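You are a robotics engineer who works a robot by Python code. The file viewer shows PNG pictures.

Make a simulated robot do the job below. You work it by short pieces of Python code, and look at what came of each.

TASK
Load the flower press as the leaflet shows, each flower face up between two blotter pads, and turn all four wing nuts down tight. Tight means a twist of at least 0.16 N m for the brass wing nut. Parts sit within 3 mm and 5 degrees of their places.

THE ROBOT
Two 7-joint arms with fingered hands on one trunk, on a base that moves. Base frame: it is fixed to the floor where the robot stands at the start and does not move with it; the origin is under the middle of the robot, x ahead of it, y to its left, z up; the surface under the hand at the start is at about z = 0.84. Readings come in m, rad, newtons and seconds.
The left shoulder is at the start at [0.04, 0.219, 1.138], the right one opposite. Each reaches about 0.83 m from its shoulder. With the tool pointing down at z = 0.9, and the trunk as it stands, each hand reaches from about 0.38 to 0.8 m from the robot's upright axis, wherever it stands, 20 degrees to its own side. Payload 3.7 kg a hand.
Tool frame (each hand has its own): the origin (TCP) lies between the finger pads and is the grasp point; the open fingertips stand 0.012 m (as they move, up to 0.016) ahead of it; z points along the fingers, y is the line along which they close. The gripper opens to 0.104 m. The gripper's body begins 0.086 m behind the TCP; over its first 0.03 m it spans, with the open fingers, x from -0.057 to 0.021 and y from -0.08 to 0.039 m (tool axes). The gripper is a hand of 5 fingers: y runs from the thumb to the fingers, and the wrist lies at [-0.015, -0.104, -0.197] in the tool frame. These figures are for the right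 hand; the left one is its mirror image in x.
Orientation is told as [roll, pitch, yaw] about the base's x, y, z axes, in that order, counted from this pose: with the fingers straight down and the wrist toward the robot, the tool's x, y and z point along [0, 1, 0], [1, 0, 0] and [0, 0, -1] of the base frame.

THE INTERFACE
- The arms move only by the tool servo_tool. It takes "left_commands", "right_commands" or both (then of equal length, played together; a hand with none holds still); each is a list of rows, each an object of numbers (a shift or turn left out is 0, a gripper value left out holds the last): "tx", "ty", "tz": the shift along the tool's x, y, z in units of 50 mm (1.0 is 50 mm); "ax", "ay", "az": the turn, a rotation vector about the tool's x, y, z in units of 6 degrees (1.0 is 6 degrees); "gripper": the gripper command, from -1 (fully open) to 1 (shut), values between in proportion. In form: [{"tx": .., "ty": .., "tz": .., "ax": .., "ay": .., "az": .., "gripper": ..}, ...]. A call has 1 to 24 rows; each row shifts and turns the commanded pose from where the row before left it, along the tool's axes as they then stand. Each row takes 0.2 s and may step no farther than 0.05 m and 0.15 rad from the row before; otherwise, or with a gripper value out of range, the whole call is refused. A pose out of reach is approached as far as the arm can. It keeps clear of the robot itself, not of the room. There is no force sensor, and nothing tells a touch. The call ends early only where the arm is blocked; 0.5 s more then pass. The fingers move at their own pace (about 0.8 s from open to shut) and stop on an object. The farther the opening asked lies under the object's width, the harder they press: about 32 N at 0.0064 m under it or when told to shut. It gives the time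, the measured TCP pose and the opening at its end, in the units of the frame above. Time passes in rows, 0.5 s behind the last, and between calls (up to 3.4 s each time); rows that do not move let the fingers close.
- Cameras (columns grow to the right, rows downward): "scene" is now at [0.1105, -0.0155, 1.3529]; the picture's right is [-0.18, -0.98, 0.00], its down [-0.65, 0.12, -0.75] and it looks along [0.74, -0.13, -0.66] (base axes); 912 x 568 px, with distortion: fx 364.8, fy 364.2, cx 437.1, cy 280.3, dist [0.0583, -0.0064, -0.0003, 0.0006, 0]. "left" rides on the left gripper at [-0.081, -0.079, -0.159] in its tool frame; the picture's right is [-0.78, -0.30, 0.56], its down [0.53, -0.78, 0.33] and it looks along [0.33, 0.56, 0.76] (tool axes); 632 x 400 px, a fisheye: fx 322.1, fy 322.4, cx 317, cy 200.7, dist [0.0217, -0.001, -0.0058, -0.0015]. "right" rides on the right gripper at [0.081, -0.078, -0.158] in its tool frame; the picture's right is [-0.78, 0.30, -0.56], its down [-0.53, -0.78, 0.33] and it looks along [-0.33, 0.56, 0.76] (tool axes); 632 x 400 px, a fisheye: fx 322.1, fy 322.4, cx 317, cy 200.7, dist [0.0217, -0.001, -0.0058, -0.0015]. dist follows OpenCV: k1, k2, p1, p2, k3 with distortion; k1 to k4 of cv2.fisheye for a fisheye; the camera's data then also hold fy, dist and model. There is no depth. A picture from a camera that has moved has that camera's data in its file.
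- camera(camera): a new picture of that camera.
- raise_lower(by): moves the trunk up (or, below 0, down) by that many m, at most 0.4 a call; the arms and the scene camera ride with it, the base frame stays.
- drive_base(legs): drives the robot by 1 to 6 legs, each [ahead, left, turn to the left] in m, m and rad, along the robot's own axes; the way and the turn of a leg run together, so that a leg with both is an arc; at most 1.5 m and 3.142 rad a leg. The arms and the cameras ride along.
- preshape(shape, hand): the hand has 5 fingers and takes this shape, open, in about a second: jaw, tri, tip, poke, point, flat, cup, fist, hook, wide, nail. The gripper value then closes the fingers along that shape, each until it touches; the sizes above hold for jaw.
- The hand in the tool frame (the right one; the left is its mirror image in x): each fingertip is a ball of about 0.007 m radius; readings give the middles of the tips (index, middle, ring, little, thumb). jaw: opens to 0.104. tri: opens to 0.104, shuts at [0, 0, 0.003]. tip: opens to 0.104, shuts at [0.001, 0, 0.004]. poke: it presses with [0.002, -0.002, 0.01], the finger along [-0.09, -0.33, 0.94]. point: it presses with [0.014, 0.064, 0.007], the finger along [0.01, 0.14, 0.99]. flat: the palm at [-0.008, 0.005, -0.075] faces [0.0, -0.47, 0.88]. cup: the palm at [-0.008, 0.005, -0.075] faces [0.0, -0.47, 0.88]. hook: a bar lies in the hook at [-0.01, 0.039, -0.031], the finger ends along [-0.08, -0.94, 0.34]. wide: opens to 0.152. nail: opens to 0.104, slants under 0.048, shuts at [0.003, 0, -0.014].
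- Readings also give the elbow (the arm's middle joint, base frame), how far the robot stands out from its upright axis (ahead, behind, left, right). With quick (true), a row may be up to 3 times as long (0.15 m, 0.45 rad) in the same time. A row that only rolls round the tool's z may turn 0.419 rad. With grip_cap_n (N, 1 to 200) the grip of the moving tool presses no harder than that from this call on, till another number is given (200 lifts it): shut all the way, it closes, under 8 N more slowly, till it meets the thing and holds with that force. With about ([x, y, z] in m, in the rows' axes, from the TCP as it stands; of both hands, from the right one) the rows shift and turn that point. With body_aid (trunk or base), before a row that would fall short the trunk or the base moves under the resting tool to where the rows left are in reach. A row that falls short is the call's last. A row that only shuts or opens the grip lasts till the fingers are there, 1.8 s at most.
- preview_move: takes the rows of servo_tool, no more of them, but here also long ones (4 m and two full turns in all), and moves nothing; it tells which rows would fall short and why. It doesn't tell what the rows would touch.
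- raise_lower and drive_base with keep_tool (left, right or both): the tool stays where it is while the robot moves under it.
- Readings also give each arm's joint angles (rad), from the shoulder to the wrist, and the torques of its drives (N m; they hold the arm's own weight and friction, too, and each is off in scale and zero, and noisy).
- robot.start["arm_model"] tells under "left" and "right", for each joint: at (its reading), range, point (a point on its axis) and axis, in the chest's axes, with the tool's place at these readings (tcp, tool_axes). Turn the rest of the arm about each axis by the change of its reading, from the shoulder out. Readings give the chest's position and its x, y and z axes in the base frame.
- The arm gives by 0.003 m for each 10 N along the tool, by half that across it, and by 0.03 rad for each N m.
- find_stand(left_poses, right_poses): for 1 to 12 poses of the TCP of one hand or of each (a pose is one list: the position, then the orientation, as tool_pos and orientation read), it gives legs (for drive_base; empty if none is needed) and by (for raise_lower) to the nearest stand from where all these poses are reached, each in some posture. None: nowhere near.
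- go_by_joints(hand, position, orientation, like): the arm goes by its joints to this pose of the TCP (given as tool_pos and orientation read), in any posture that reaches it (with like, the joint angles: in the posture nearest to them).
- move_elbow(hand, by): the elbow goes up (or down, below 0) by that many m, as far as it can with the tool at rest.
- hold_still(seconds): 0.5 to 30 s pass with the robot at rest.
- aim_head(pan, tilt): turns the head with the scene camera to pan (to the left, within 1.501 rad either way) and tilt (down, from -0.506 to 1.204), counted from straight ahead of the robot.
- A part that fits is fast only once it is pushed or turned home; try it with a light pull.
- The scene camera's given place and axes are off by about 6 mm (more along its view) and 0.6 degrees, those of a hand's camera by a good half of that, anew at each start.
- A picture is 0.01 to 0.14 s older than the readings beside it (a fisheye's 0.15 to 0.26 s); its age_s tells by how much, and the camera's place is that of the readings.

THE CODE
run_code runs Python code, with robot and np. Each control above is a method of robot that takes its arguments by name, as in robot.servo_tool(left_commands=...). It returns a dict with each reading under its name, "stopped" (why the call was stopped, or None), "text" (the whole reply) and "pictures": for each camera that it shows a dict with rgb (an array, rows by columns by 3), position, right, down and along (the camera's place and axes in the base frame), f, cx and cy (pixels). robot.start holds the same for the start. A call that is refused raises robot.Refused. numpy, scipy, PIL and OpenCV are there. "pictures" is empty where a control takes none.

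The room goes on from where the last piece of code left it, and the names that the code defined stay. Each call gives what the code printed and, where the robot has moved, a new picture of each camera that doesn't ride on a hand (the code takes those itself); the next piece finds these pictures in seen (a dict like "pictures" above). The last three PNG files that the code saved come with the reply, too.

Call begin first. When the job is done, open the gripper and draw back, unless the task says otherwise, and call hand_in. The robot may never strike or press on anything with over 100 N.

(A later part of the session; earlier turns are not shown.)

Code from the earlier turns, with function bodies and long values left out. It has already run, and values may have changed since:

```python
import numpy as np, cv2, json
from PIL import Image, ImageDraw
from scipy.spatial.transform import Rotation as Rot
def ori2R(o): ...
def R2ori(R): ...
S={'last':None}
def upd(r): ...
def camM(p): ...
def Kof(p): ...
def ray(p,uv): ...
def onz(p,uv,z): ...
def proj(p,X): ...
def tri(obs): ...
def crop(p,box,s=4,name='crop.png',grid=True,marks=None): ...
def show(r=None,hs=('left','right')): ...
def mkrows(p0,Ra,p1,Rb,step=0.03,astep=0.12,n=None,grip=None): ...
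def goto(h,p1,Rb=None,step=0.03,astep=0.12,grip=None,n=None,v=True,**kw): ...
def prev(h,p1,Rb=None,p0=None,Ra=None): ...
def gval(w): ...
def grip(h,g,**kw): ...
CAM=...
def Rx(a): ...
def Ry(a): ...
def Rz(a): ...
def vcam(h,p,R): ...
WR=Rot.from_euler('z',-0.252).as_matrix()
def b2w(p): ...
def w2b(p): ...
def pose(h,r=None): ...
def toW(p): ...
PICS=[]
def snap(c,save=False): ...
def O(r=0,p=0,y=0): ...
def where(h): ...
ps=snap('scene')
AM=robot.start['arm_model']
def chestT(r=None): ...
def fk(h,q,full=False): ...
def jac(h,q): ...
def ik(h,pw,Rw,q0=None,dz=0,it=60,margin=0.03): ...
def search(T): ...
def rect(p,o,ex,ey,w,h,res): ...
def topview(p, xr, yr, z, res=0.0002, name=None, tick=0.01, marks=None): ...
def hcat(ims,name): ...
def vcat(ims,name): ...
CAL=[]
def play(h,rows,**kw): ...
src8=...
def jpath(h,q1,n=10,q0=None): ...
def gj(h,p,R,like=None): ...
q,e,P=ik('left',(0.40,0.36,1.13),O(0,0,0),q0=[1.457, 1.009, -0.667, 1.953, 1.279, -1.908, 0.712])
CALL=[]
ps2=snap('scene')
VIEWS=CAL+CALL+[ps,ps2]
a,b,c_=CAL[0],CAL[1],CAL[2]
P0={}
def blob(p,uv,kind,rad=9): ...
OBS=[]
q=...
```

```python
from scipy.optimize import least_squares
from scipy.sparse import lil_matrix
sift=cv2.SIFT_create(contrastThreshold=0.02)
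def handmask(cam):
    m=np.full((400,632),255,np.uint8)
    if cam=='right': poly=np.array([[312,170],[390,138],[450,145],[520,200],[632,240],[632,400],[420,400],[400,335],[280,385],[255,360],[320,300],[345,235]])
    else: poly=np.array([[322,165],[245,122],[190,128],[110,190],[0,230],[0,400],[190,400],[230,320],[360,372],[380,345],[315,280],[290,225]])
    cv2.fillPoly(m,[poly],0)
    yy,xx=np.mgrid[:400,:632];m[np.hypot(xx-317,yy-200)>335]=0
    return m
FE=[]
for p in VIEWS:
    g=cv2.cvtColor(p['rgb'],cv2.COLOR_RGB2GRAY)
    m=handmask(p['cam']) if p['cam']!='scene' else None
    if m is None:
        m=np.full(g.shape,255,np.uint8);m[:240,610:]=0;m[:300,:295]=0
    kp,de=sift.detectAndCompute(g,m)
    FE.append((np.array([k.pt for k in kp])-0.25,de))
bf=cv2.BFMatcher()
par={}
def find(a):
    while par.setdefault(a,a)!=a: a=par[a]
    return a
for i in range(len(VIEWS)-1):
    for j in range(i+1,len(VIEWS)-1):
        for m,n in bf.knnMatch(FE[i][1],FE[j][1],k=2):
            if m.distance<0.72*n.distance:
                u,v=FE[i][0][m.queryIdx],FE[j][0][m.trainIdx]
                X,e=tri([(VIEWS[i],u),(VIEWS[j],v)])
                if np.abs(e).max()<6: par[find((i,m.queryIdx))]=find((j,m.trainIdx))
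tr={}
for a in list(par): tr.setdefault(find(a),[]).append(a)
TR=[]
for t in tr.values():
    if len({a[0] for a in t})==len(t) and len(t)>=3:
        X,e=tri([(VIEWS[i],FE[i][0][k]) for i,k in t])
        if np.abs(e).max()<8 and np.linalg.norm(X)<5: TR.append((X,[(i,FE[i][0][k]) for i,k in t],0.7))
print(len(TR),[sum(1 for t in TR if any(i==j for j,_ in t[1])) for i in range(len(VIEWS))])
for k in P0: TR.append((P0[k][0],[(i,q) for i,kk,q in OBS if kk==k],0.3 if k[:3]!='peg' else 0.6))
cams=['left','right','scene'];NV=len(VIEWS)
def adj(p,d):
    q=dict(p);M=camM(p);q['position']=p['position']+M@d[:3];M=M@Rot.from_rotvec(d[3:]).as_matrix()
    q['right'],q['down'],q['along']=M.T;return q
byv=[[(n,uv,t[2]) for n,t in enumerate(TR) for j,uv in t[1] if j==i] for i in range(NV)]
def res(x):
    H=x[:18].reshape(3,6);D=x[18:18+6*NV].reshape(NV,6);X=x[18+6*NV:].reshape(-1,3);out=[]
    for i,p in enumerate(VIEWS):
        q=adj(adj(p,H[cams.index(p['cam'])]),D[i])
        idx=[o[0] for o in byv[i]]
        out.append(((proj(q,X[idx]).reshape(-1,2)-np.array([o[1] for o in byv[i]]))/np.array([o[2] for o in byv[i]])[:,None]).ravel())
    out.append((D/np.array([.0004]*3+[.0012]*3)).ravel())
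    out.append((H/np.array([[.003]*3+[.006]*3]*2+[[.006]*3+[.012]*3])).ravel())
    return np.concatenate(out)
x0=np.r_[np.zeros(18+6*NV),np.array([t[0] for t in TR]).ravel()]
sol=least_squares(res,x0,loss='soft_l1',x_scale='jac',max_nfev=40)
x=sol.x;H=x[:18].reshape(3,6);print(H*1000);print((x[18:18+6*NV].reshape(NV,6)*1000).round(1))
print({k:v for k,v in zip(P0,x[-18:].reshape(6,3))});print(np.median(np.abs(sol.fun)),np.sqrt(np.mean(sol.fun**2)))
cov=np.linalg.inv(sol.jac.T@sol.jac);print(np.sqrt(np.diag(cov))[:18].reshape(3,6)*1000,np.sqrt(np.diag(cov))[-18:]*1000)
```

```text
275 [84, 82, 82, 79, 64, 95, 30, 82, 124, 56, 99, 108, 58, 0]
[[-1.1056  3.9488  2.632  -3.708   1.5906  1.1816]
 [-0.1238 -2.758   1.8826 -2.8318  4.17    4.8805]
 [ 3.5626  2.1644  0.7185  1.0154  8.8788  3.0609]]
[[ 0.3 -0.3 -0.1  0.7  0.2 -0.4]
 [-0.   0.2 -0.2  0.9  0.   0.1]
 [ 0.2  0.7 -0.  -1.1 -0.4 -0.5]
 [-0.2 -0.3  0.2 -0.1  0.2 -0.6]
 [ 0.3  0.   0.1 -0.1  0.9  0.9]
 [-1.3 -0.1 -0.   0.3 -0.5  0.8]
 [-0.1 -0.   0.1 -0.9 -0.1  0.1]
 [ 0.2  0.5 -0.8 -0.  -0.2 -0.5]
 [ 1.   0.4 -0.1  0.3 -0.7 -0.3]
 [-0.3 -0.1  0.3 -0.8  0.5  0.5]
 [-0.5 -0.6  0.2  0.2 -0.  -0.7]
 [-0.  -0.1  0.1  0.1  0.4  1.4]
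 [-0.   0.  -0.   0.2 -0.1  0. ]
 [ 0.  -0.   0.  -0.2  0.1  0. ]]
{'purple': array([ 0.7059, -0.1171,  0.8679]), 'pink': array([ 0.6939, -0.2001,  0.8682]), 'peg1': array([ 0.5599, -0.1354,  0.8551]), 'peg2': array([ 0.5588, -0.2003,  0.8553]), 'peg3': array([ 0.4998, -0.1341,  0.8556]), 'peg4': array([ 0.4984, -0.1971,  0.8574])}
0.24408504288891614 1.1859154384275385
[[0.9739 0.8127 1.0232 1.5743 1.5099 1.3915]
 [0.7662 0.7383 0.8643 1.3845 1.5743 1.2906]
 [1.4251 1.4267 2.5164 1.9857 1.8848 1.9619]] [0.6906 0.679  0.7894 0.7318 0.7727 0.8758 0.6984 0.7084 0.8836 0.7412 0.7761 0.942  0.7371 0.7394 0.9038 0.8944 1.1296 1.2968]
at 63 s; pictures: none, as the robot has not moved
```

```python
HC={c:H[i].copy() for i,c in enumerate(cams)}
Dv=x[18:18+6*NV].reshape(NV,6)
VC=[adj(adj(p,HC[p['cam']]),Dv[i]) for i,p in enumerate(VIEWS)]
def snap(c,save=False):
    raw=toW(robot.camera(camera=c)['pictures'][c]);raw['cam']=c
    p=adj(raw,HC[c]);p['raw']=raw
    if c!='scene': p['tool']=pose(c)
    p['id']=len(PICS);PICS.append(p)
    if save: Image.fromarray(p['rgb']).save(c+'.png')
    return p
def multi(X,views,half=20,s=6,name='a.png',ncol=5,marks=None):
    ims=[]
    for n,p in views:
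        u=proj(p,X)
        if not(0<u[0]<p['rgb'].shape[1] and 0<u[1]<p['rgb'].shape[0]): continue
        I=crop(p,(u[0]-half,u[1]-half,u[0]+half,u[1]+half),s,None,marks=proj(p,marks if marks is not None else X))
        J=Image.new('RGB',(2*half*s,2*half*s));J.paste(I,(0,0));ImageDraw.Draw(J).text((30,2*half*s-14),str(n),fill=(0,255,255));ims.append(J)
    return vcat([hcat(ims[i:i+ncol],None) for i in range(0,len(ims),ncol)],name)
hcat([topview(VC[i],(0.47,0.67),(-0.09,0.11),0.860,0.00032) for i in (1,8)],'a.png')
crop(VC[11],(200,70,400,260),5,'b.png')
crop(VC[4],(0,0,260,310),3.6,'c.png')
```

```text
at 63 s; pictures: a.png, b.png, c.png
```

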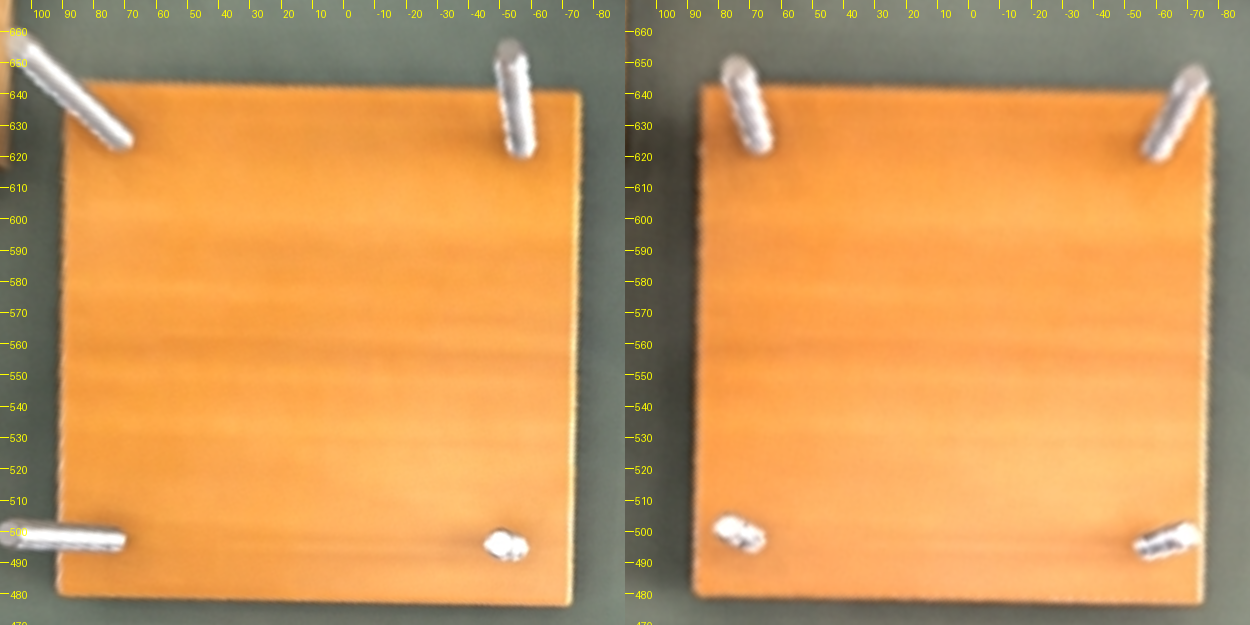

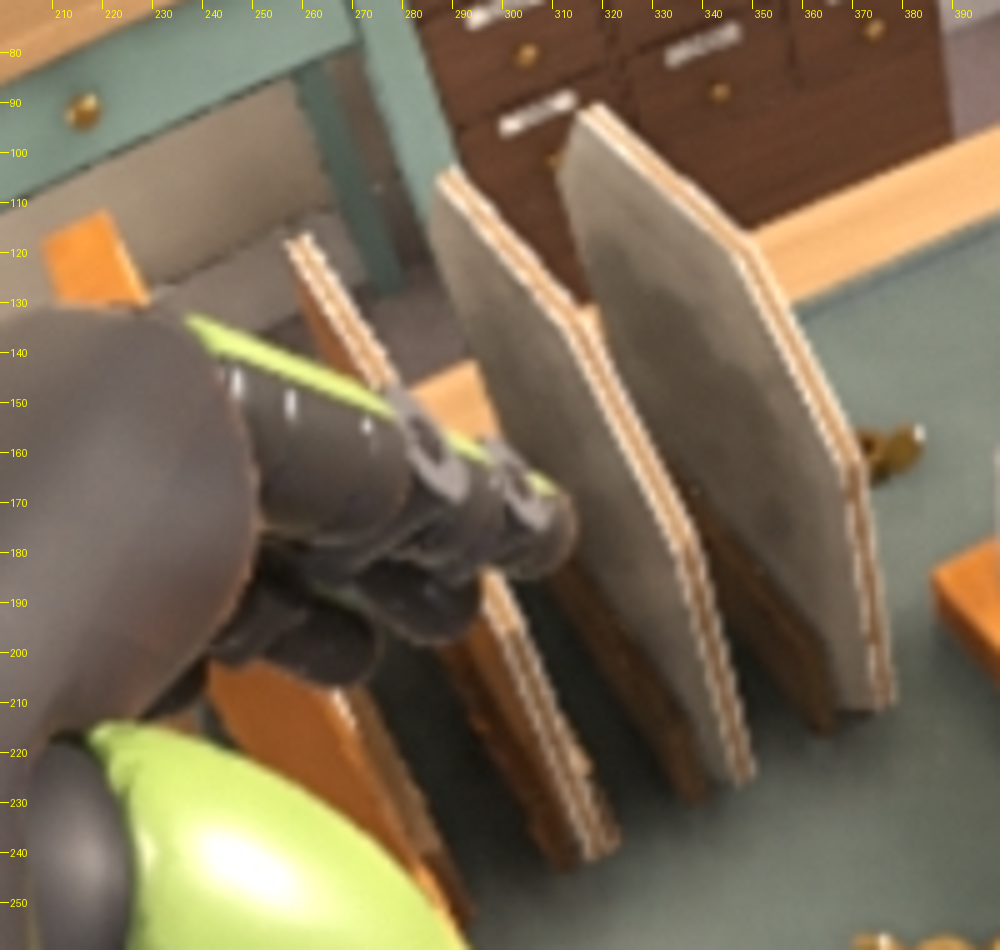

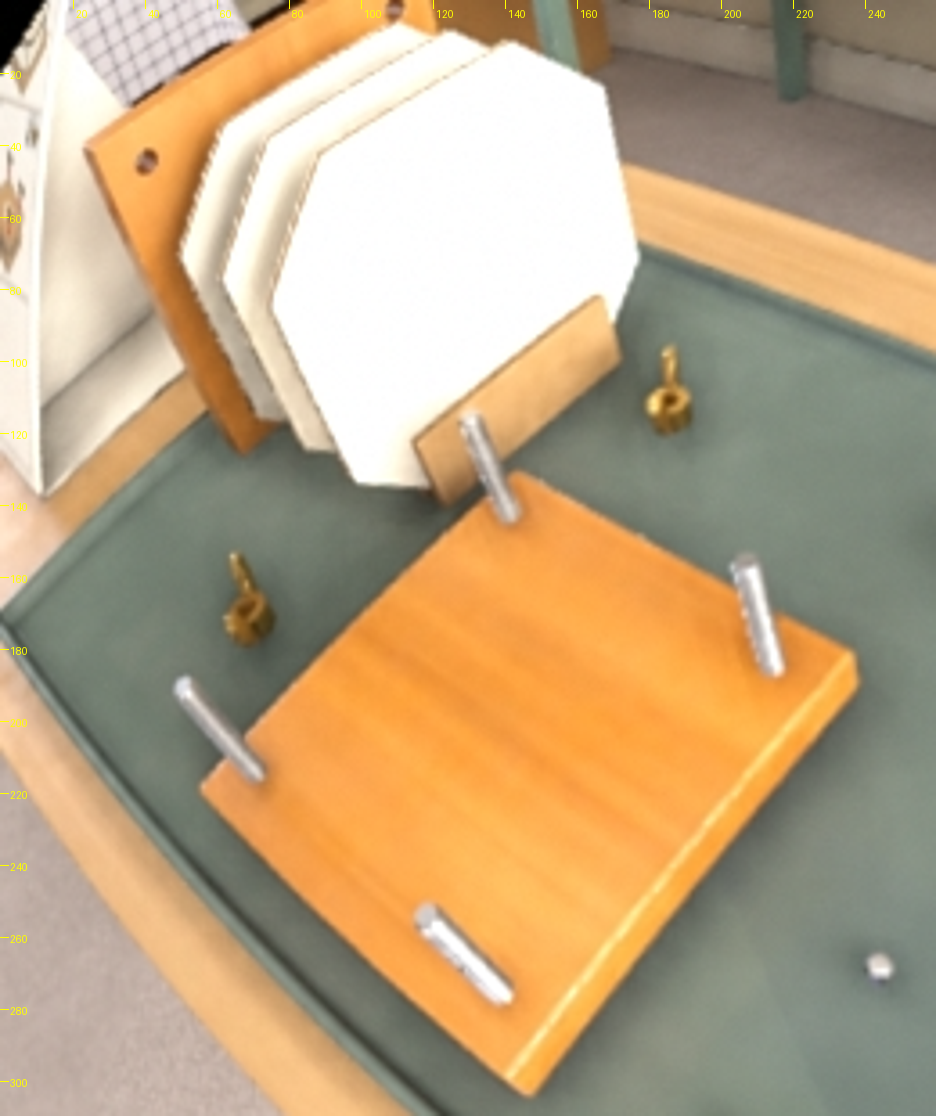

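```python
def cp(X,Y,s,x0=0,y0=0): return (X/s-.5+x0,Y/s-.5+y0)
v4=lambda X,Y:(VC[4],cp(X,Y,3.6));v1=lambda X,Y:(VC[1],cp(X,Y,2.4));v11=lambda X,Y:(VC[11],cp(X,Y,5,200,70));v0=lambda X,Y:(VC[0],cp(X,Y,2.4))
vs=lambda X,Y:(VC[12],cp(X,Y,3.6,250,140))
for n,o in dict(FL=[v4(202,787),v1(94,331),vs(469,647)],FR=[v4(507,1073),v1(246,780),vs(817,651)],BR=[v4(852,652),v1(640,582),vs(798,418)],BL=[v4(521,472),vs(502,415),v11(932,570)],
   FRb=[v4(531,1096),vs(815,671)],
   sFL=[v4(184,684),v1(134,281),vs(503,551)],sFR=[v4(427,913),v1(264,688),vs(782,554)],sBR=[v4(744,562),v1(639,522),vs(771,371)],sBL=[v4(469,420),v1(488,206),vs(527,369)],
   pTN=[v4(320,152),v11(755,237),vs(394,205)],pTF=[v4(510,41),v11(598,104),vs(419,130)],pFU=[v4(273,303),v11(865,463),vs(395,326)],pFD=[v4(355,483),v11(893,703),vs(424,453)],
   rack=[v4(414,441),v1(419,155),vs(438,420)],rack2=[v4(601,296),v1(611,139),vs(464,303)],rackb=[v4(442,504),v1(407,212),vs(450,462)],
   topN=[v4(93,148),vs(101,248)],hole=[v4(147,161),vs(125,257)],holeF=[v4(396,10),vs(196,115)],topb=[v4(246,453),vs(199,501)]).items():
    print(n,tri(o))
```

```text
FL (array([0.4807, 0.0858, 0.868 ]), [array([-0.5,  0.1]), array([0.6, 0.5]), array([-0.1,  0. ])])
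FR (array([ 0.4776, -0.0723,  0.8683]), [array([-0.1,  0.9]), array([ 0.5, -0. ]), array([-0.3, -0.2])])
BR (array([ 0.6355, -0.0753,  0.8684]), [array([-0.3,  0.2]), array([0.9, 0.7]), array([-0.4,  0.1])])
BL (array([0.6407, 0.0832, 0.8663]), [array([-0.2, -0.3]), array([0.4, 0.2]), array([-0.3,  0.1])])
FRb (array([ 0.4775, -0.0733,  0.8526]), [array([-0. , -0.1]), array([0.1, 0.1])])
sFL (array([0.4974, 0.068 , 0.916 ]), [array([-0.2,  0.7]), array([0.2, 0.9]), array([-0.5, -0.6])])
sFR (array([ 0.495 , -0.0546,  0.9148]), [array([-0.2,  0.6]), array([0.7, 0.5]), array([-0.3, -0.2])])
sBR (array([ 0.6183, -0.0576,  0.9159]), [array([-0.1,  0.3]), array([0.2, 0.1]), array([-0.1, -0.1])])
sBL (array([0.6203, 0.0654, 0.9158]), [array([-0.3, -0.4]), array([0.2, 0.8]), array([-0.1,  0.1])])
pTN (array([0.6311, 0.1206, 1.0012]), [array([ 0.3, -1.3]), array([-0. , -1.3]), array([-0.2,  1.7])])
pTF (array([0.7099, 0.1196, 0.9986]), [array([0.1, 0.6]), array([0.5, 0.2]), array([-0.4, -0.7])])
pFU (array([0.5957, 0.1216, 0.9627]), [array([-0.1,  1.3]), array([-0.2, -1.1]), array([-0.4, -0.2])])
pFD (array([0.5953, 0.121 , 0.8826]), [array([0.9, 0.6]), array([ 1.4, -0.5]), array([-1.5, -0.4])])
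rack (array([0.6191, 0.115 , 0.8852]), [array([-0.8,  0.6]), array([0.3, 2.3]), array([-0.8, -1. ])])
rack2 (array([0.7153, 0.1108, 0.8865]), [array([-1.1,  0. ]), array([1., 2.]), array([-0.6, -0.3])])
rackb (array([0.6186, 0.1115, 0.8546]), [array([0.3, 0.5]), array([-0.8,  0.4]), array([-0.3, -0.7])])
topN (array([0.5926, 0.24  , 1.0082]), [array([-0.1,  0.8]), array([-0.2, -0.7])])
hole (array([0.6108, 0.24  , 0.9902]), [array([-0.1,  0.4]), array([-0.1, -0.4])])
holeF (array([0.7351, 0.2376, 0.9902]), [array([-0. , -0.1]), array([0. , 0.1])])
topb (array([0.5941, 0.2392, 0.8495]), [array([-0. ,  0.4]), array([-0.1, -0.3])])
at 63 s; pictures: none, as the robot has not moved
```

```python
src9=r'''
def Rzy(z,y):
    z=np.array(z,float);z/=np.linalg.norm(z);y=np.array(y,float);y-=z*(y@z);y/=np.linalg.norm(y)
    return np.array([np.cross(y,z),y,z]).T
def marg(h,q):
    rg=np.array(AM[h]['range']);return np.minimum(q-rg[:,0],rg[:,1]-q)
def iks(h,p,R,n=40,shift=(0,0,0),seed=0):
    rg=np.array(AM[h]['range']);g=np.random.default_rng(seed);out=[]
    for i in range(n):
        q,e,P=ik(h,np.array(p)-shift,R,q0=g.uniform(rg[:,0],rg[:,1]),it=80)
        if e<5e-4: out.append((marg(h,q).min(),q,P[3]+shift))
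    out.sort(key=lambda t:-t[0]);return out
def pr(out,k=5):
    if not out: print('   none')
    for m,q,e in out[:k]: print('   %.2f'%m,q.round(2),'elbow',e.round(2))
'''
open('lib.py','a').write(src9); exec(src9)
for sh in [(0,0,0),(0.07,0,0),(0.07,-0.1,0)]:
    print('SHIFT',sh)
    for n,h,p,R in [('L grasp pad1','left',(0.67,0.123,0.993),O(0,0,90)),('L grasp top','left',(0.673,0.247,1.0),O(0,0,90)),
        ('L place front','left',(0.49,0.005,0.895),Rzy((1,0,-0.16),(0,0,-1)))]:
        print(n);pr(iks(h,p,R,shift=np.array(sh)),4)
for sh in [(0.07,0.1,0),(0.07,0.2,0)]:
    print('SHIFT',sh)
    for n,h,p,R in [('R grasp pad1','right',(0.67,0.123,0.993),O(0,0,90)),('R grasp top','right',(0.673,0.247,1.0),O(0,0,90)),('R grasp pad1 -90','right',(0.67,0.123,0.993),O(0,0,-90)),
        ('R place right','right',(0.558,-0.062,0.895),Rzy((0,1,-0.16),(0,0,-1)))]:
        print(n);pr(iks(h,p,R,shift=np.array(sh)),4)
```

```text
SHIFT (0, 0, 0)
L grasp pad1
   none
L grasp top
   none
L place front
   0.44 [ 1.43  0.23 -1.81  1.96  0.59 -1.57 -1.3 ] elbow [0.35 0.27 1.09]
   0.21 [ 0.54  0.04 -0.94  1.96 -0.16 -1.8  -2.25] elbow [0.21 0.22 0.87]
   0.21 [ 0.85  0.2  -1.24  1.96  0.15 -1.8  -1.87] elbow [0.28 0.27 0.93]
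   0.11 [ 2.1  -0.21 -2.46  1.96 -2.21  0.95  2.5 ] elbow [0.31 0.14 1.28]
SHIFT (0.07, 0, 0)
L grasp pad1
   0.18 [ 1.87 -0.06 -2.15  0.74  1.71 -1.82  2.2 ] elbow [0.41 0.18 1.22]
   0.16 [ 1.85 -0.05 -2.1   0.74  1.65 -1.85  2.21] elbow [0.42 0.19 1.22]
   0.12 [ 1.81 -0.03 -1.98  0.74 -1.6   1.89 -0.94] elbow [0.42 0.19 1.21]
   0.07 [ 1.78 -0.02 -1.87  0.74  1.43 -1.94  2.2 ] elbow [0.42 0.2  1.2 ]
L grasp top
   0.28 [ 1.96  0.24 -2.21  0.99 -1.49  1.72 -1.  ] elbow [0.4  0.28 1.24]
   0.28 [ 1.95  0.25 -2.2   0.99  1.64 -1.73  2.14] elbow [0.4  0.28 1.24]
   0.27 [ 1.99  0.22 -2.3   0.99  1.72 -1.68  2.13] elbow [0.4  0.27 1.25]
   0.08 [ 1.77  0.32 -1.78  0.99 -1.87  1.93 -1.03] elbow [0.41 0.3  1.2 ]
L place front
   0.33 [ 1.54  0.13 -1.95  2.15 -2.48  1.67  2.13] elbow [0.43 0.24 1.12]
   0.17 [ 1.27  0.21 -1.73  2.15  0.48 -1.83 -1.26] elbow [0.41 0.27 1.04]
   0.13 [ 1.17  0.22 -1.65  2.15 -2.74  1.88  1.78] elbow [0.4  0.27 1.01]
   0.12 [ 1.16  0.22 -1.64  2.15 -2.74  1.88  1.77] elbow [0.4  0.27 1.01]
SHIFT (0.07, -0.1, 0)
L grasp pad1
   0.29 [ 1.97  0.18 -2.28  0.98  1.73 -1.7   2.18] elbow [0.41 0.16 1.25]
   0.27 [ 1.94  0.2  -2.19  0.98 -1.49  1.74 -0.96] elbow [0.41 0.17 1.24]
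   0.26 [ 1.93  0.21 -2.17  0.98  1.63 -1.75  2.18] elbow [0.41 0.17 1.24]
   0.07 [ 1.76  0.28 -1.78  0.98 -1.85  1.94 -0.98] elbow [0.42 0.19 1.19]
L grasp top
   0.34 [ 1.97  0.45 -2.22  1.03 -1.6   1.66 -1.13] elbow [0.39 0.24 1.24]
   0.27 [ 2.    0.42 -2.29  1.02  1.6  -1.63  2.01] elbow [0.38 0.24 1.25]
   0.19 [ 2.03  0.4  -2.38  1.03  1.67 -1.58  2.01] elbow [0.38 0.23 1.26]
   0.13 [ 1.76  0.53 -1.74  1.03 -1.99  1.88 -1.18] elbow [0.39 0.26 1.19]
L place front
   0.13 [-0.08 -0.22 -0.47  2.38  2.65  1.63  0.15] elbow [0.1  0.04 0.83]
   0.13 [ 0.43  0.4  -0.95  2.38 -0.06 -1.87 -2.16] elbow [0.25 0.23 0.87]
   0.13 [ 1.43  0.53 -1.92  2.38  0.47 -1.66 -1.19] elbow [0.39 0.27 1.09]
   0.13 [ 0.31  0.31 -0.84  2.38 -0.15 -1.86 -2.31] elbow [0.22 0.2  0.85]
SHIFT (0.07, 0.1, 0)
R grasp pad1
   0.46 [ 1.62  0.06 -1.43  0.62  2.03 -1.35 -1.04] elbow [ 0.43 -0.12  1.16]
   0.46 [ 1.6   0.06 -1.37  0.62 -1.16  1.37  2.11] elbow [ 0.43 -0.12  1.15]
   0.46 [ 1.6   0.06 -1.38  0.62  1.98 -1.37 -1.04] elbow [ 0.43 -0.12  1.15]
   0.37 [ 1.44 -0.04 -0.74  0.62 -1.8   1.58  2.12] elbow [ 0.43 -0.09  1.11]
R grasp top
   none
R grasp pad1 -90
   none
R place right
   0.89 [ 1.16  1.   -1.34  1.56 -1.06  1.11 -1.24] elbow [ 0.28 -0.37  1.07]
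   0.70 [ 0.86  0.91 -0.88  1.56 -1.29  1.31 -1.16] elbow [ 0.27 -0.36  1.01]
   0.65 [ 0.81  0.88 -0.79  1.56  1.8  -1.36  2.  ] elbow [ 0.27 -0.35  1.  ]
   0.65 [ 0.8   0.88 -0.78  1.56 -1.35  1.36 -1.14] elbow [ 0.27 -0.35  1.  ]
SHIFT (0.07, 0.2, 0)
R grasp pad1
   0.61 [ 1.62  0.31 -1.46  0.79  2.09 -1.4  -1.11] elbow [ 0.42 -0.1   1.16]
   0.52 [ 1.52  0.29 -1.19  0.79  1.85 -1.49 -1.07] elbow [ 0.42 -0.09  1.13]
   0.50 [ 1.51  0.28 -1.14  0.79 -1.34  1.51  2.07] elbow [ 0.42 -0.09  1.13]
   0.36 [ 1.4   0.21 -0.78  0.79 -1.67  1.65  2.08] elbow [ 0.42 -0.07  1.1 ]
R grasp top
   0.36 [ 1.66 -0.04 -1.52  0.47  2.14 -1.36 -1.09] elbow [0.42 0.02 1.17]
   0.35 [ 1.64 -0.05 -1.43  0.47 -1.1   1.38  2.06] elbow [0.42 0.02 1.16]
   0.35 [ 1.64 -0.05 -1.41  0.47  2.02 -1.38 -1.08] elbow [0.42 0.02 1.16]
   0.28 [ 1.5  -0.12 -0.72  0.47 -1.82  1.55  2.08] elbow [0.42 0.03 1.13]
R grasp pad1 -90
   0.12 [ 1.8  -0.21 -2.09  0.52  1.64 -1.89  2.15] elbow [0.41 0.06 1.2 ]
   0.09 [ 1.77 -0.19 -1.98  0.52 -1.62  1.92 -0.99] elbow [0.41 0.06 1.19]
   0.06 [ 1.75 -0.18 -1.87  0.52  1.42 -1.95  2.14] elbow [0.41 0.06 1.19]
   0.06 [ 1.75 -0.18 -1.87  0.52  1.41 -1.95  2.14] elbow [0.41 0.06 1.19]
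R place right
   0.76 [ 1.27  1.11 -1.49  1.36 -0.87  1.24 -1.54] elbow [ 0.26 -0.29  1.09]
   0.59 [ 0.9   1.04 -0.91  1.36  2.   -1.42  1.72] elbow [ 0.25 -0.28  1.04]
   0.54 [ 0.83  1.01 -0.79  1.36 -1.2   1.46 -1.4 ] elbow [ 0.25 -0.28  1.03]
   0.53 [ 0.81  1.   -0.75  1.36  1.92 -1.48  1.74] elbow [ 0.25 -0.28  1.02]
at 63 s; pictures: none, as the robot has not moved
```

```python
p=VC[13]
print('leg feet',onz(p,[[606,504],[186,500]],0.0))
p00=adj(toW(robot.start['pictures']['scene']),HC['scene'])
print('shelf corner',tri([(p,(666,452)),(p00,(622,465))]))
print('low shelf corner',tri([(p,(612,496)),(p00,(580,517))]))
print('table corner',tri([(p,(800,366)),(p00,(712,372))]))
for z in (0.15,0.25,0.35): print(z,'base front',onz(p,(437,557),z), onz(VC[8],(585,332),z),onz(VC[1],(50,320),z),onz(VC[0],(35,357),z))
```

```text
leg feet [[ 0.4233 -0.5454  0.    ]
 [ 0.4527  0.7796  0.    ]]
shelf corner (array([ 0.4346, -0.5553,  0.4197]), [array([ 0.3, -0.7]), array([-0.3,  0.7])])
low shelf corner (array([ 0.4253, -0.5379,  0.0816]), [array([ 0. , -0.2]), array([-0. ,  0.2])])
table corner (array([ 0.4117, -0.5557,  0.8395]), [array([-0.5,  0.9]), array([ 0.4, -0.9])])
0.15 base front [ 0.2709 -0.0088  0.15  ] [ 0.2472 -0.0504  0.15  ] [0.308  0.0072 0.15  ] [0.2423 0.1236 0.15  ]
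0.25 base front [ 0.2572 -0.0083  0.25  ] [ 0.2682 -0.0435  0.25  ] [ 0.3266 -0.0011  0.25  ] [0.2655 0.1064 0.25  ]
0.35 base front [ 0.2435 -0.0077  0.35  ] [ 0.2892 -0.0367  0.35  ] [ 0.3453 -0.0095  0.35  ] [0.2887 0.0893 0.35  ]
at 63 s; pictures: none, as the robot has not moved
```

```python
hcat([topview(VC[i],(0.0,0.5),(-0.3,0.3),0.2,0.0014,tick=0.05) for i in (0,8,9)],'a.png')
def rel(p,R,st):
    Q=Rz(st[2]);return Q.T@(np.array(p)-[st[0],st[1],0]),Q.T@R
for st in [(0.06,0.24,0),(0.055,0.2,10),(0.05,0.17,18)]:
    print('STAND',st)
    for n,h,p,R in [('R grasp top','right',(0.662,0.247,1.0),O(0,0,90)),('R lift top','right',(0.662,0.247,1.07),O(0,0,90)),
        ('R place right','right',(0.55,-0.062,0.895),Rzy((0,1,-0.16),(0,0,-1))),('R far nut','right',(0.735,-0.21,0.865),O(0,0,0)),('L hold','left',(0.558,0.07,0.88),O(0,0,-30))]:
        print(n);pr(iks(h,*rel(p,R,st),n=25),1)
```

```text
STAND (0.06, 0.24, 0)
R grasp top
   0.49 [ 1.61  0.09 -1.38  0.63  1.99 -1.39 -1.05] elbow [ 0.36 -0.23  1.16]
R lift top
   0.42 [ 1.77  0.02 -1.45  0.45  2.13 -1.5  -1.08] elbow [ 0.35 -0.2   1.2 ]
R place right
   0.68 [ 1.28  1.12 -1.49  1.24 -0.84  1.33 -1.64] elbow [ 0.19 -0.49  1.09]
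R far nut
   0.62 [ 1.09  0.52 -0.21  0.66  0.63 -1.14 -0.32] elbow [ 0.29 -0.37  1.03]
L hold
   0.34 [ 1.42 -0.06 -1.59  1.36 -2.25  1.15 -2.12] elbow [0.35 0.18 1.09]
STAND (0.055, 0.2, 10)
R grasp top
   0.73 [ 1.65  0.33 -1.51  0.89  2.07 -1.26 -0.89] elbow [ 0.35 -0.3   1.16]
R lift top
   0.64 [ 1.81  0.28 -1.61  0.78  2.22 -1.34 -0.9 ] elbow [ 0.34 -0.29  1.21]
R place right
   0.77 [ 0.87  1.36 -1.08  1.48 -0.9   1.24 -1.52] elbow [ 0.11 -0.52  1.09]
R far nut
   0.90 [ 0.88  0.9  -0.49  1.04  0.94 -1.11  0.03] elbow [ 0.21 -0.46  1.02]
L hold
   0.24 [ 1.38 -0.16 -1.54  1.28  0.91 -1.11  0.85] elbow [0.34 0.15 1.08]
STAND (0.05, 0.17, 18)
R grasp top
   0.73 [ 1.71  0.49 -1.64  1.03  2.13 -1.16 -0.81] elbow [ 0.33 -0.35  1.18]
R lift top
   0.67 [ 1.76  0.45 -1.48  0.93  2.05 -1.34 -0.76] elbow [ 0.33 -0.34  1.2 ]
R place right
   0.89 [ 0.89  1.57 -1.25  1.62 -0.76  1.07 -1.57] elbow [ 0.06 -0.53  1.13]
R far nut
   1.09 [ 0.91  1.24 -0.89  1.23  1.19 -0.92  0.3 ] elbow [ 0.14 -0.51  1.08]
L hold
   0.15 [ 1.37 -0.25 -1.53  1.2   0.96 -1.06  0.71] elbow [0.34 0.12 1.08]
at 63 s; pictures: a.png
```

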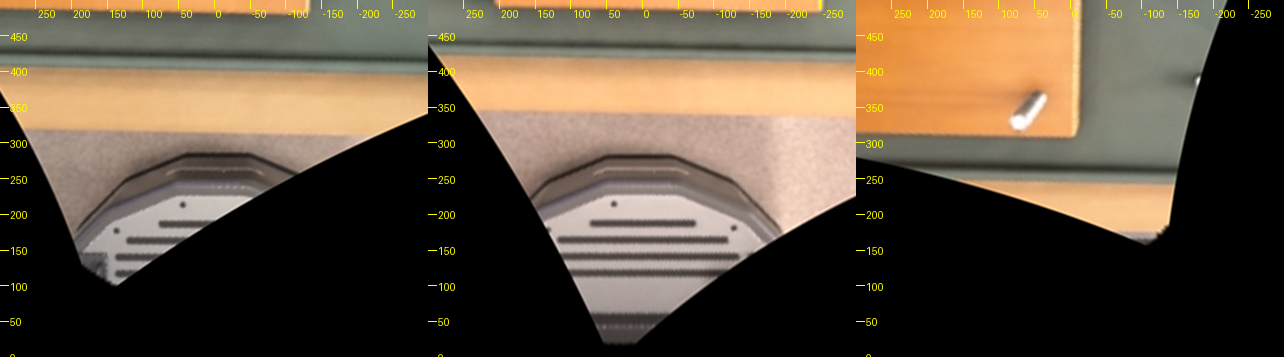

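```python
print(prev('left',(0.38,0.22,1.17),O(0,-10,-10))[:150])
goto('left',(0.38,0.22,1.17),O(0,-10,-10))
goto('right',(0.50,-0.30,1.12),O(0,0,20))
r=upd(robot.drive_base(legs=[[0.075,0.15,0],[0,0,0.14]]))
print(r['stopped'],r['robot x, y, heading'],chestT())
r=upd(robot.aim_head(pan=-0.35,tilt=0.85))
where('left');where('right')
ps=snap('scene')
STUD=dict(FL=np.array([0.4974,0.068,0.9157]),FR=np.array([0.495,-0.0546,0.9157]),BR=np.array([0.6183,-0.0576,0.9157]),BL=np.array([0.6203,0.0654,0.9157]))
for k,X in [('purple',(0.7059,-0.1171,0.8679)),('pink',(0.6939,-0.2001,0.8682))]:
    u=proj(ps,X);print(k,blob(ps,u,'yellow',9)-u)
u=proj(ps,(0.6,0.03,0.88))
crop(ps,(u[0]-190,u[1]-130,u[0]+190,u[1]+100),3.2,'a.png',marks=proj(ps,list(STUD.values())))
```

```text
every row is in reach
left fingertips at the last pose, as now bent (base frame): [[0.594, 0.203, 1.175], [0.603, 0.218, 1.175], [0.61, 0.233, 1.179],
left at [0.3798 0.2224 1.1667] err mm [-0.2  2.4 -3.3] ang [ 0.  -0.3  0.2] open 0.1037
right at [ 0.5012 -0.3004  1.119 ] err mm [ 1.2 -0.4 -1. ] ang [-0.  -0.1  0.2] open 0.1035
None [0.2349, 0.2431, -0.115] (array([0.077 , 0.1506, 1.1333]), array([[ 0.9905, -0.1373,  0.0015],
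       [ 0.1373,  0.9905,  0.0003],
       [-0.0015, -0.0001,  1.    ]]))
left [0.4195 0.4206 1.1674] [  0.1 -10.2  -1.9] open 0.1037 q [1.744, 1.094, -0.843, 2.269, 1.503, -1.745, 0.949]
right [ 0.612  -0.0809  1.1189] [-0.1 -0.1 28. ] open 0.1035 q [1.958, 1.126, -1.468, 1.717, -1.51, 1.367, -2.861]
purple [0.0861 0.0452]
pink [-0.0945  0.047 ]
at 71 s; pictures: scene, a.png
```

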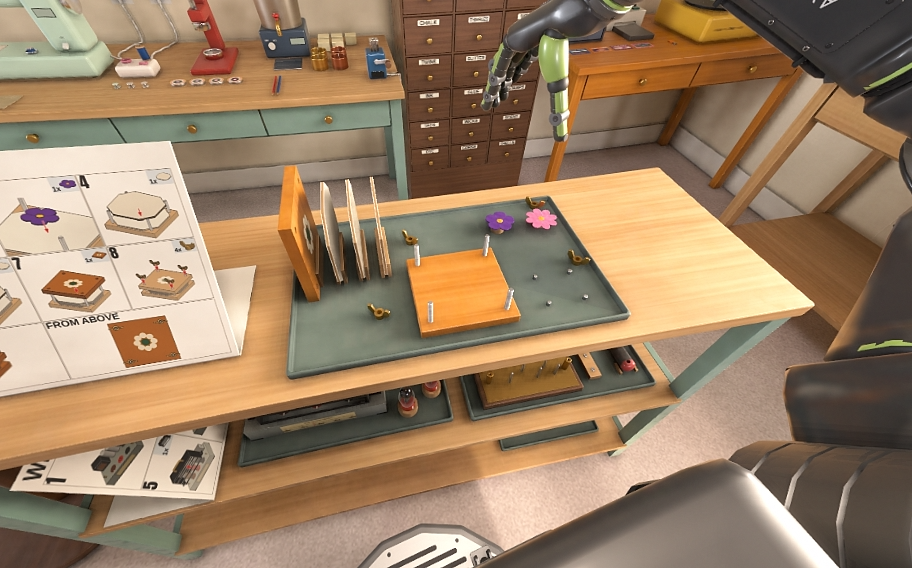

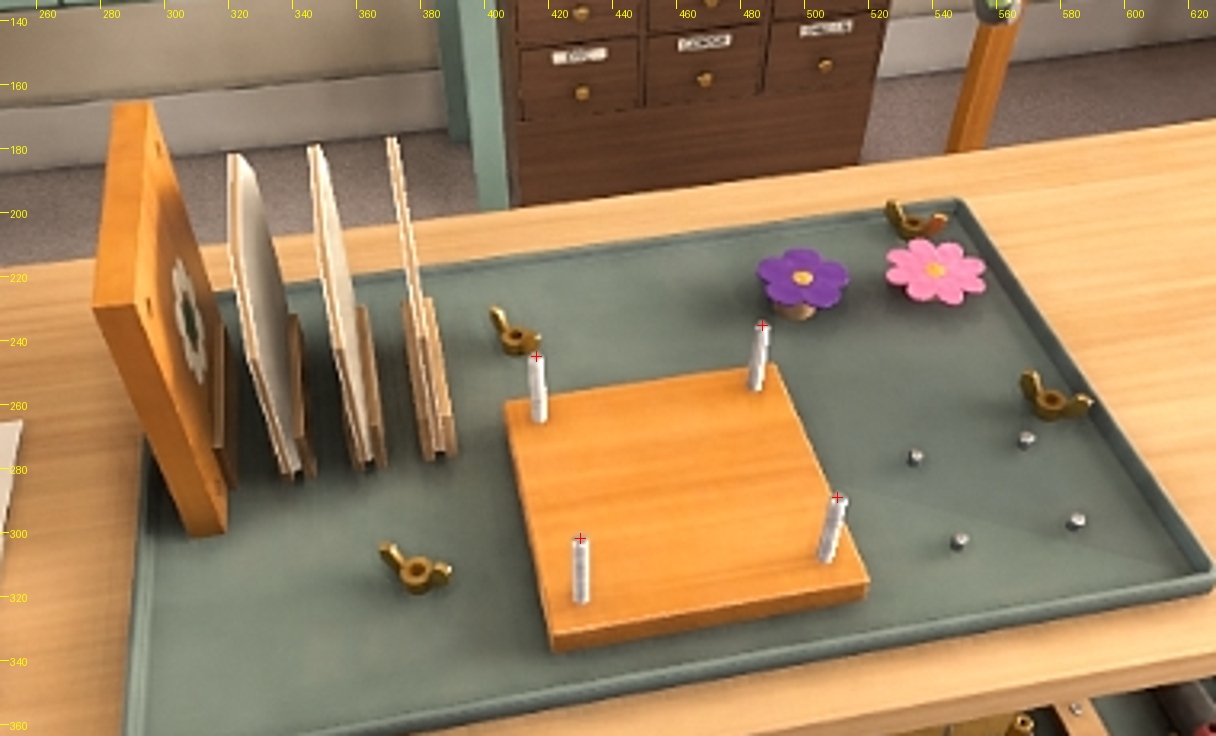

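```python
x0,y0=int(u[0]-190),int(u[1]-130)
u=proj(ps,(0.6,0.03,0.88));x0,y0=int(u[0]-190),int(u[1]-130)
for n,pts,z in [('pad1',[(393,139),(406,228)],1.001),('pad2',[(314,147),(320,246)],1.001),('pad3',[(234,155),(235,256)],1.001),('top',[(118,105),(151,102),(94,308),(131,305)],1.010)]:
    print(n,onz(ps,[cp(X,Y,3.2,x0,y0) for X,Y in pts],z).round(4).tolist())
goto('right',(0.56,-0.2,1.14),O(0,0,20))
qc=np.array(S['last']['right_joint angles']);print(qc)
q,e,P=ik('right',(0.56,-0.2,1.14),O(0,0,30),q0=np.r_[qc[:4],qc[4]+np.pi,-qc[5],qc[6]+np.pi])
print(q,e);jpath('right',q)
```

```text
pad1 [[0.7026, 0.1203, 1.001], [0.6287, 0.1222, 1.001]]
pad2 [[0.7035, 0.1594, 1.001], [0.6234, 0.1619, 1.001]]
pad3 [[0.7043, 0.1982, 1.001], [0.624, 0.1995, 1.001]]
top [[0.7454, 0.2514, 1.01], [0.7452, 0.2356, 1.01], [0.5887, 0.2551, 1.01], [0.5875, 0.2404, 1.01]]
right at [ 0.5611 -0.2007  1.1414] err mm [ 1.1 -0.7  1.4] ang [ 0.2 -0.2  0.1] open 0.1035
[ 2.016  1.396 -1.381  1.737 -1.484  1.532 -2.978]
[ 1.9987  1.3865 -1.3793  1.6673  1.7587 -1.5259 -0.0398] 1.8713474397194442e-05
0.0 tcp [ 0.56  -0.2    1.142] wrist [ 0.465 -0.25   1.339] elbow [ 0.252 -0.359  1.169] cam [ 0.457 -0.151  1.3  ]
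0.1 tcp [ 0.564 -0.107  1.199] wrist [ 0.466 -0.252  1.339] elbow [ 0.252 -0.359  1.169] cam [ 0.463 -0.147  1.359]
0.2 tcp [ 0.558 -0.054  1.291] wrist [ 0.468 -0.253  1.339] elbow [ 0.252 -0.358  1.169] cam [ 0.474 -0.178  1.415]
0.3 tcp [ 0.56  -0.058  1.393] wrist [ 0.469 -0.255  1.339] elbow [ 0.253 -0.358  1.169] cam [ 0.497 -0.235  1.44 ]
0.4 tcp [ 0.58  -0.112  1.469] wrist [ 0.47  -0.256  1.338] elbow [ 0.253 -0.358  1.169] cam [ 0.528 -0.292  1.421]
0.5 tcp [ 0.62  -0.191  1.492] wrist [ 0.471 -0.258  1.338] elbow [ 0.253 -0.358  1.169] cam [ 0.552 -0.322  1.366]
0.6 tcp [ 0.664 -0.262  1.454] wrist [ 0.472 -0.259  1.338] elbow [ 0.254 -0.358  1.169] cam [ 0.557 -0.313  1.3  ]
0.7 tcp [ 0.692 -0.297  1.37 ] wrist [ 0.474 -0.261  1.338] elbow [ 0.254 -0.358  1.169] cam [ 0.539 -0.274  1.254]
0.8 tcp [ 0.686 -0.289  1.27 ] wrist [ 0.475 -0.262  1.338] elbow [ 0.254 -0.358  1.169] cam [ 0.505 -0.225  1.242]
0.9 tcp [ 0.64  -0.249  1.186] wrist [ 0.476 -0.264  1.338] elbow [ 0.254 -0.358  1.169] cam [ 0.473 -0.187  1.263]
1.0 tcp [ 0.56 -0.2   1.14] wrist [ 0.477 -0.265  1.337] elbow [ 0.255 -0.358  1.169] cam [ 0.452 -0.169  1.298]
at 72 s; pictures: scene
```

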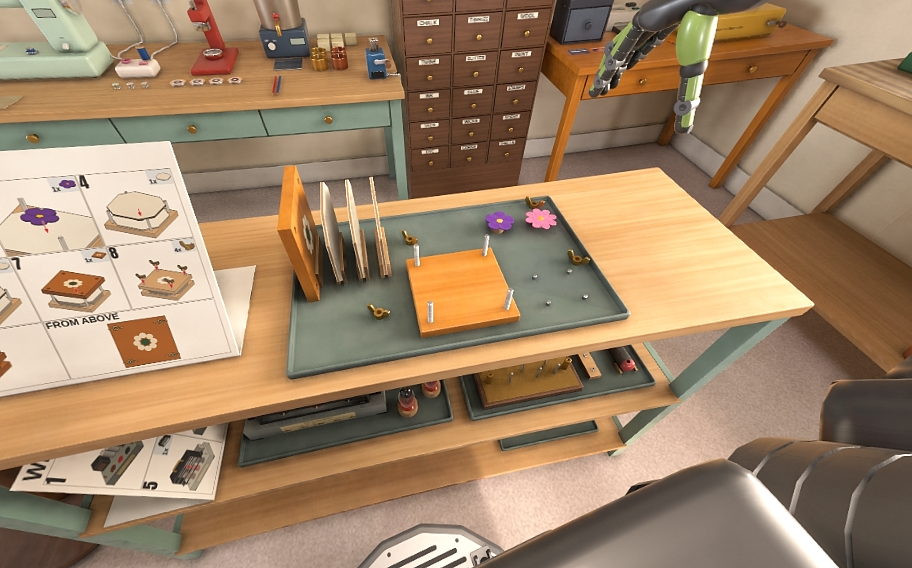

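```python
try:
    gj('right',(0.56,-0.2,1.14),O(0,0,30),like=q)
except robot.Refused as ex: print('refused',ex)
```

```text
right [ 0.5605 -0.2003  1.1403] [ 0.1  0.1 30.3] open 0.1035 q [1.756, 1.391, -1.112, 1.688, 1.723, -1.557, -0.035]
at 78 s; pictures: scene
```

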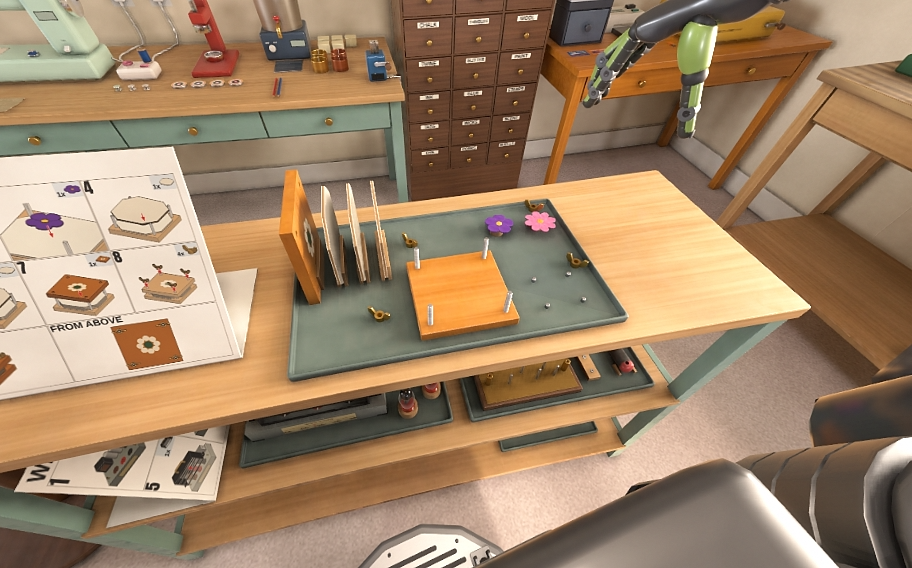

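```python
src10=r'''
def fine(h,p,R,tol=0.0006,atol=0.25,n=3,v=True,**kw):
    for i in range(n):
        a,Ra=pose(h)
        if np.linalg.norm(a-p)<tol and np.degrees(Rot.from_matrix(Ra@R.T).magnitude())<atol: break
        r=goto(h,p,R,v=False,**kw)
        if r['stopped']: break
    a,Ra=pose(h)
    if v: print(h,'at',a,'err',np.round((a-p)*1000,1),'ang',np.round(np.degrees(Rot.from_matrix(Ra@R.T).as_rotvec()),1),'open',S['last'][h+'_opening'])
def tips(h,world=True):
    T=np.array(S['last'][h+'_fingertips'])
    if not world: return T
    p,R=pose(h);return p+T@R.T
def look(p,X,half=100,s=4,name=None,marks=None,hh=None):
    u=proj(p,X);hh=hh or half
    return crop(p,(u[0]-half,u[1]-hh,u[0]+half,u[1]+hh),s,name,marks=None if marks is None else proj(p,marks))
'''
open('lib.py','a').write(src10); exec(src10)
YAW=-1.2
RG=O(0,0,90+YAW)
print(prev('right',(0.66,0.122,1.06),RG)[:200])
goto('right',(0.66,0.122,1.06),RG,grip=gval(0.022))
fine('right',np.array((0.66,0.122,1.06)),RG);where('right')
print(tips('right',False))
ps=snap('scene');pr_=snap('right')
look(ps,(0.66,0.11,1.05),110,4,'a.png',marks=tips('right'))
crop(pr_,(150,60,500,400),3,'b.png',marks=proj(pr_,tips('right')))
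```

```text
every row is in reach
right fingertips at the last pose, as now bent (base frame): [[0.802, 0.125, 1.057], [0.819, 0.121, 1.056], [0.835, 0.116, 1.06], [0.849, 0.11, 1.079], [0.776, 0.011, 1.058]]
right at [0.6619 0.1234 1.0613] err mm [1.9 1.4 1.3] ang [-0.3 -0.1 -0.4] open 0.0216
right at [0.6588 0.1215 1.0594] err [-1.2 -0.5 -0.6] ang [-0.4 -0.  -0.3] open 0.0216
right [0.6588 0.1215 1.0594] [-0.1  0.4 88.5] open 0.0216 q [1.595, 0.48, -1.175, 1.094, 1.848, -1.48, -0.756]
[[ 0.0067  0.0174  0.0041]
 [-0.0115  0.0177  0.0042]
 [-0.0268  0.0192  0.0002]
 [-0.0429  0.0211 -0.0113]
 [-0.0003 -0.0187  0.0031]]
at 83 s; pictures: scene, a.png, b.png
```

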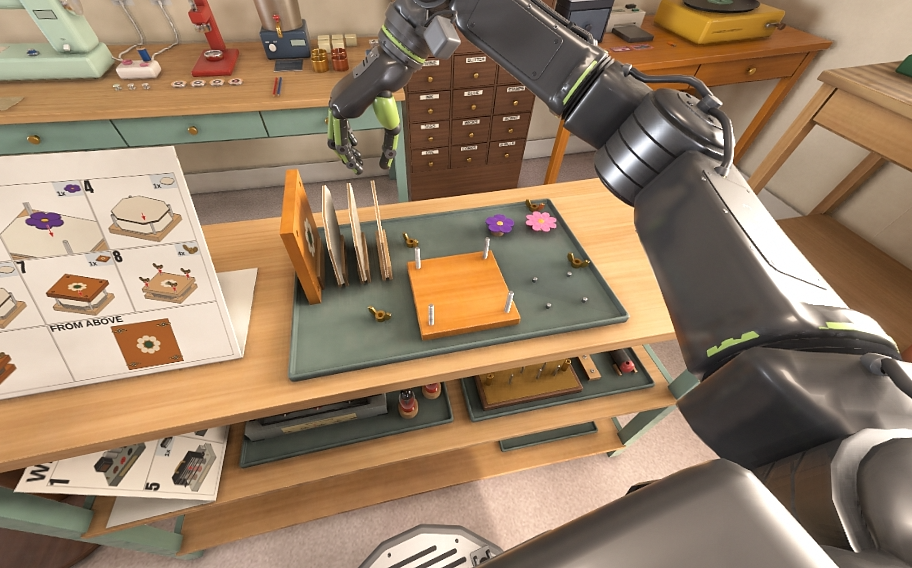

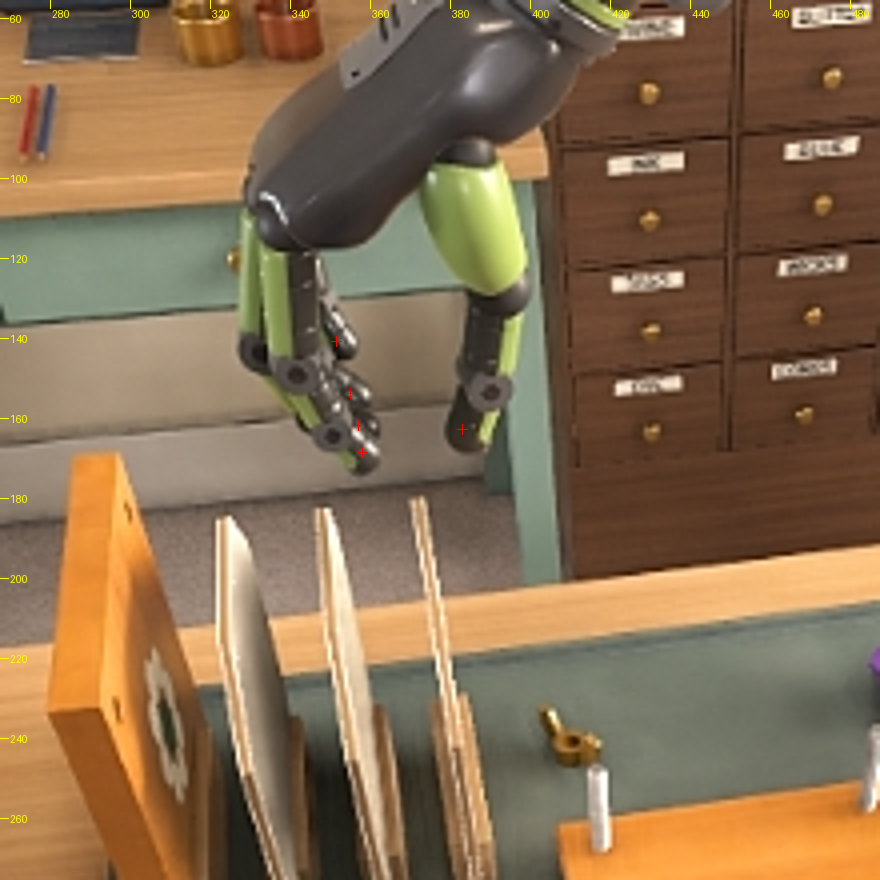

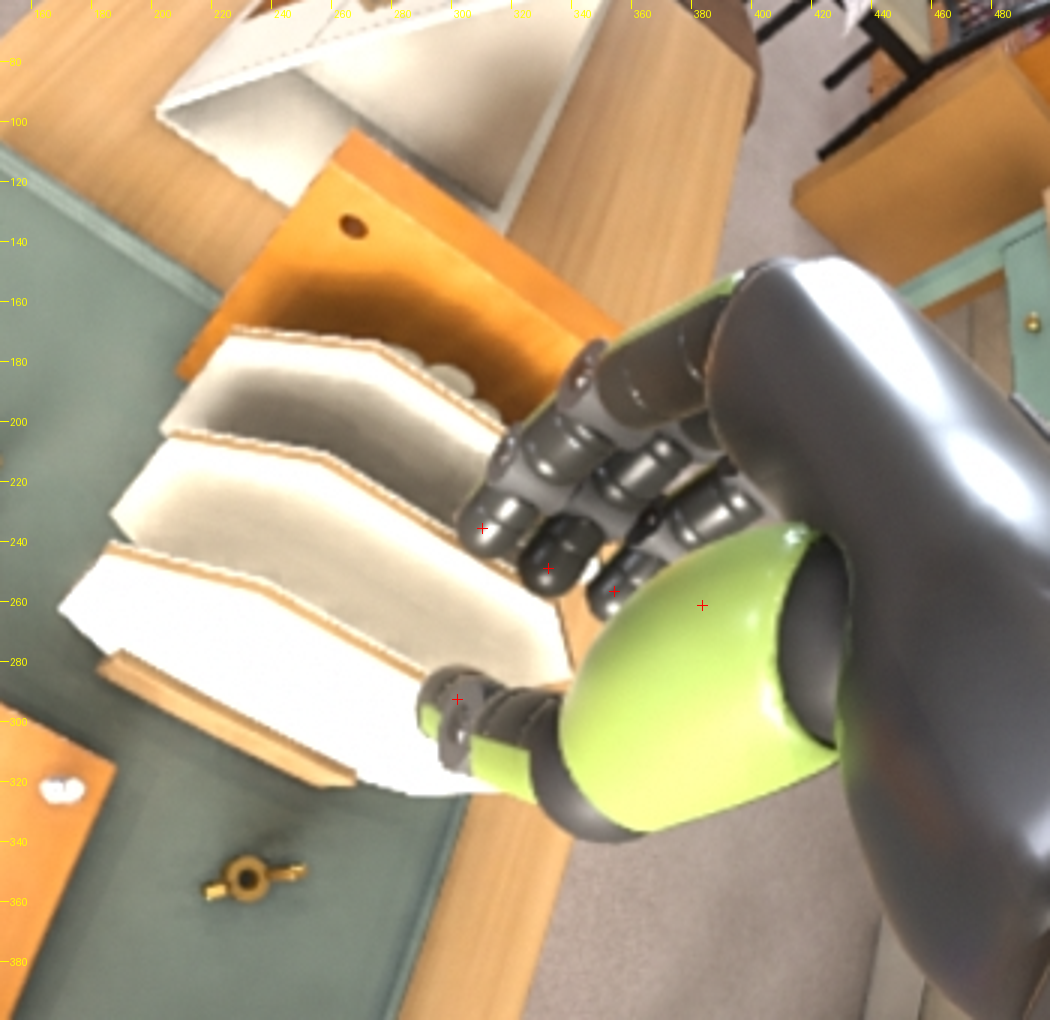

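```python
def onplane(p,uv,P,n):
    d=ray(p,uv);o=np.array(p['position']);q=o+d*(((np.array(P)-o)@n)/(d@n))[:,None]
    return q[0] if len(q)==1 else q
u=proj(ps,(0.66,0.11,1.05));x0,y0=int(u[0]-110),int(u[1]-110);pt,Rt=pose('right')
for nm,xx,pts in [('index',0.007,[(345,466),(316,440),(279,378),(262,240)]),('mid',-0.011,[(238,350),(240,300),(243,215),(255,150)]),('thumb',0,[(488,440),(510,395),(530,290),(523,240)])]:
    X=onplane(ps,[cp(a,b,4,x0,y0) for a,b in pts],pt+Rt[:,0]*xx,Rt[:,0]);print(nm,((X-pt)@Rt)[:,1:].round(4).tolist())
G=np.array([0.661,0.122,0.997])
goto('right',G+[0,0,0.02],RG,grip=gval(0.018),step=0.015)
fine('right',G+[0,0,0.02],RG)
goto('right',G,RG,step=0.007);fine('right',G,RG)
ps=snap('scene');pr_=snap('right')
hcat([look(ps,(0.66,0.12,1.0),50,6),look(pr_,G,75,4)],'a.png')
```

```text
index [[0.0242, 0.0085], [0.0323, -0.0027], [0.0399, -0.0265], [0.0355, -0.0718]]
mid [[0.0528, -0.028], [0.0482, -0.045], [0.041, -0.0719], [0.033, -0.0908]]
thumb [[-0.0275, 0.0082], [-0.037, -0.0084], [-0.0472, -0.0453], [-0.0462, -0.062]]
right at [0.6623 0.12   1.0176] err mm [ 1.3 -2.   0.6] ang [ 0.1 -0.2  0.1] open 0.018
right at [0.6617 0.1209 1.0182] err [ 0.7 -1.1  1.2] ang [ 0.1 -0.  -0.5] open 0.0181
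right at [0.6587 0.1239 0.9959] err mm [-2.3  1.9 -1.1] ang [-0.  -0.1  0.1] open 0.0181
right at [0.6595 0.1221 0.9972] err [-1.5  0.1  0.2] ang [-0.1 -0.1  0.2] open 0.0181
at 89 s; pictures: scene, a.png
```

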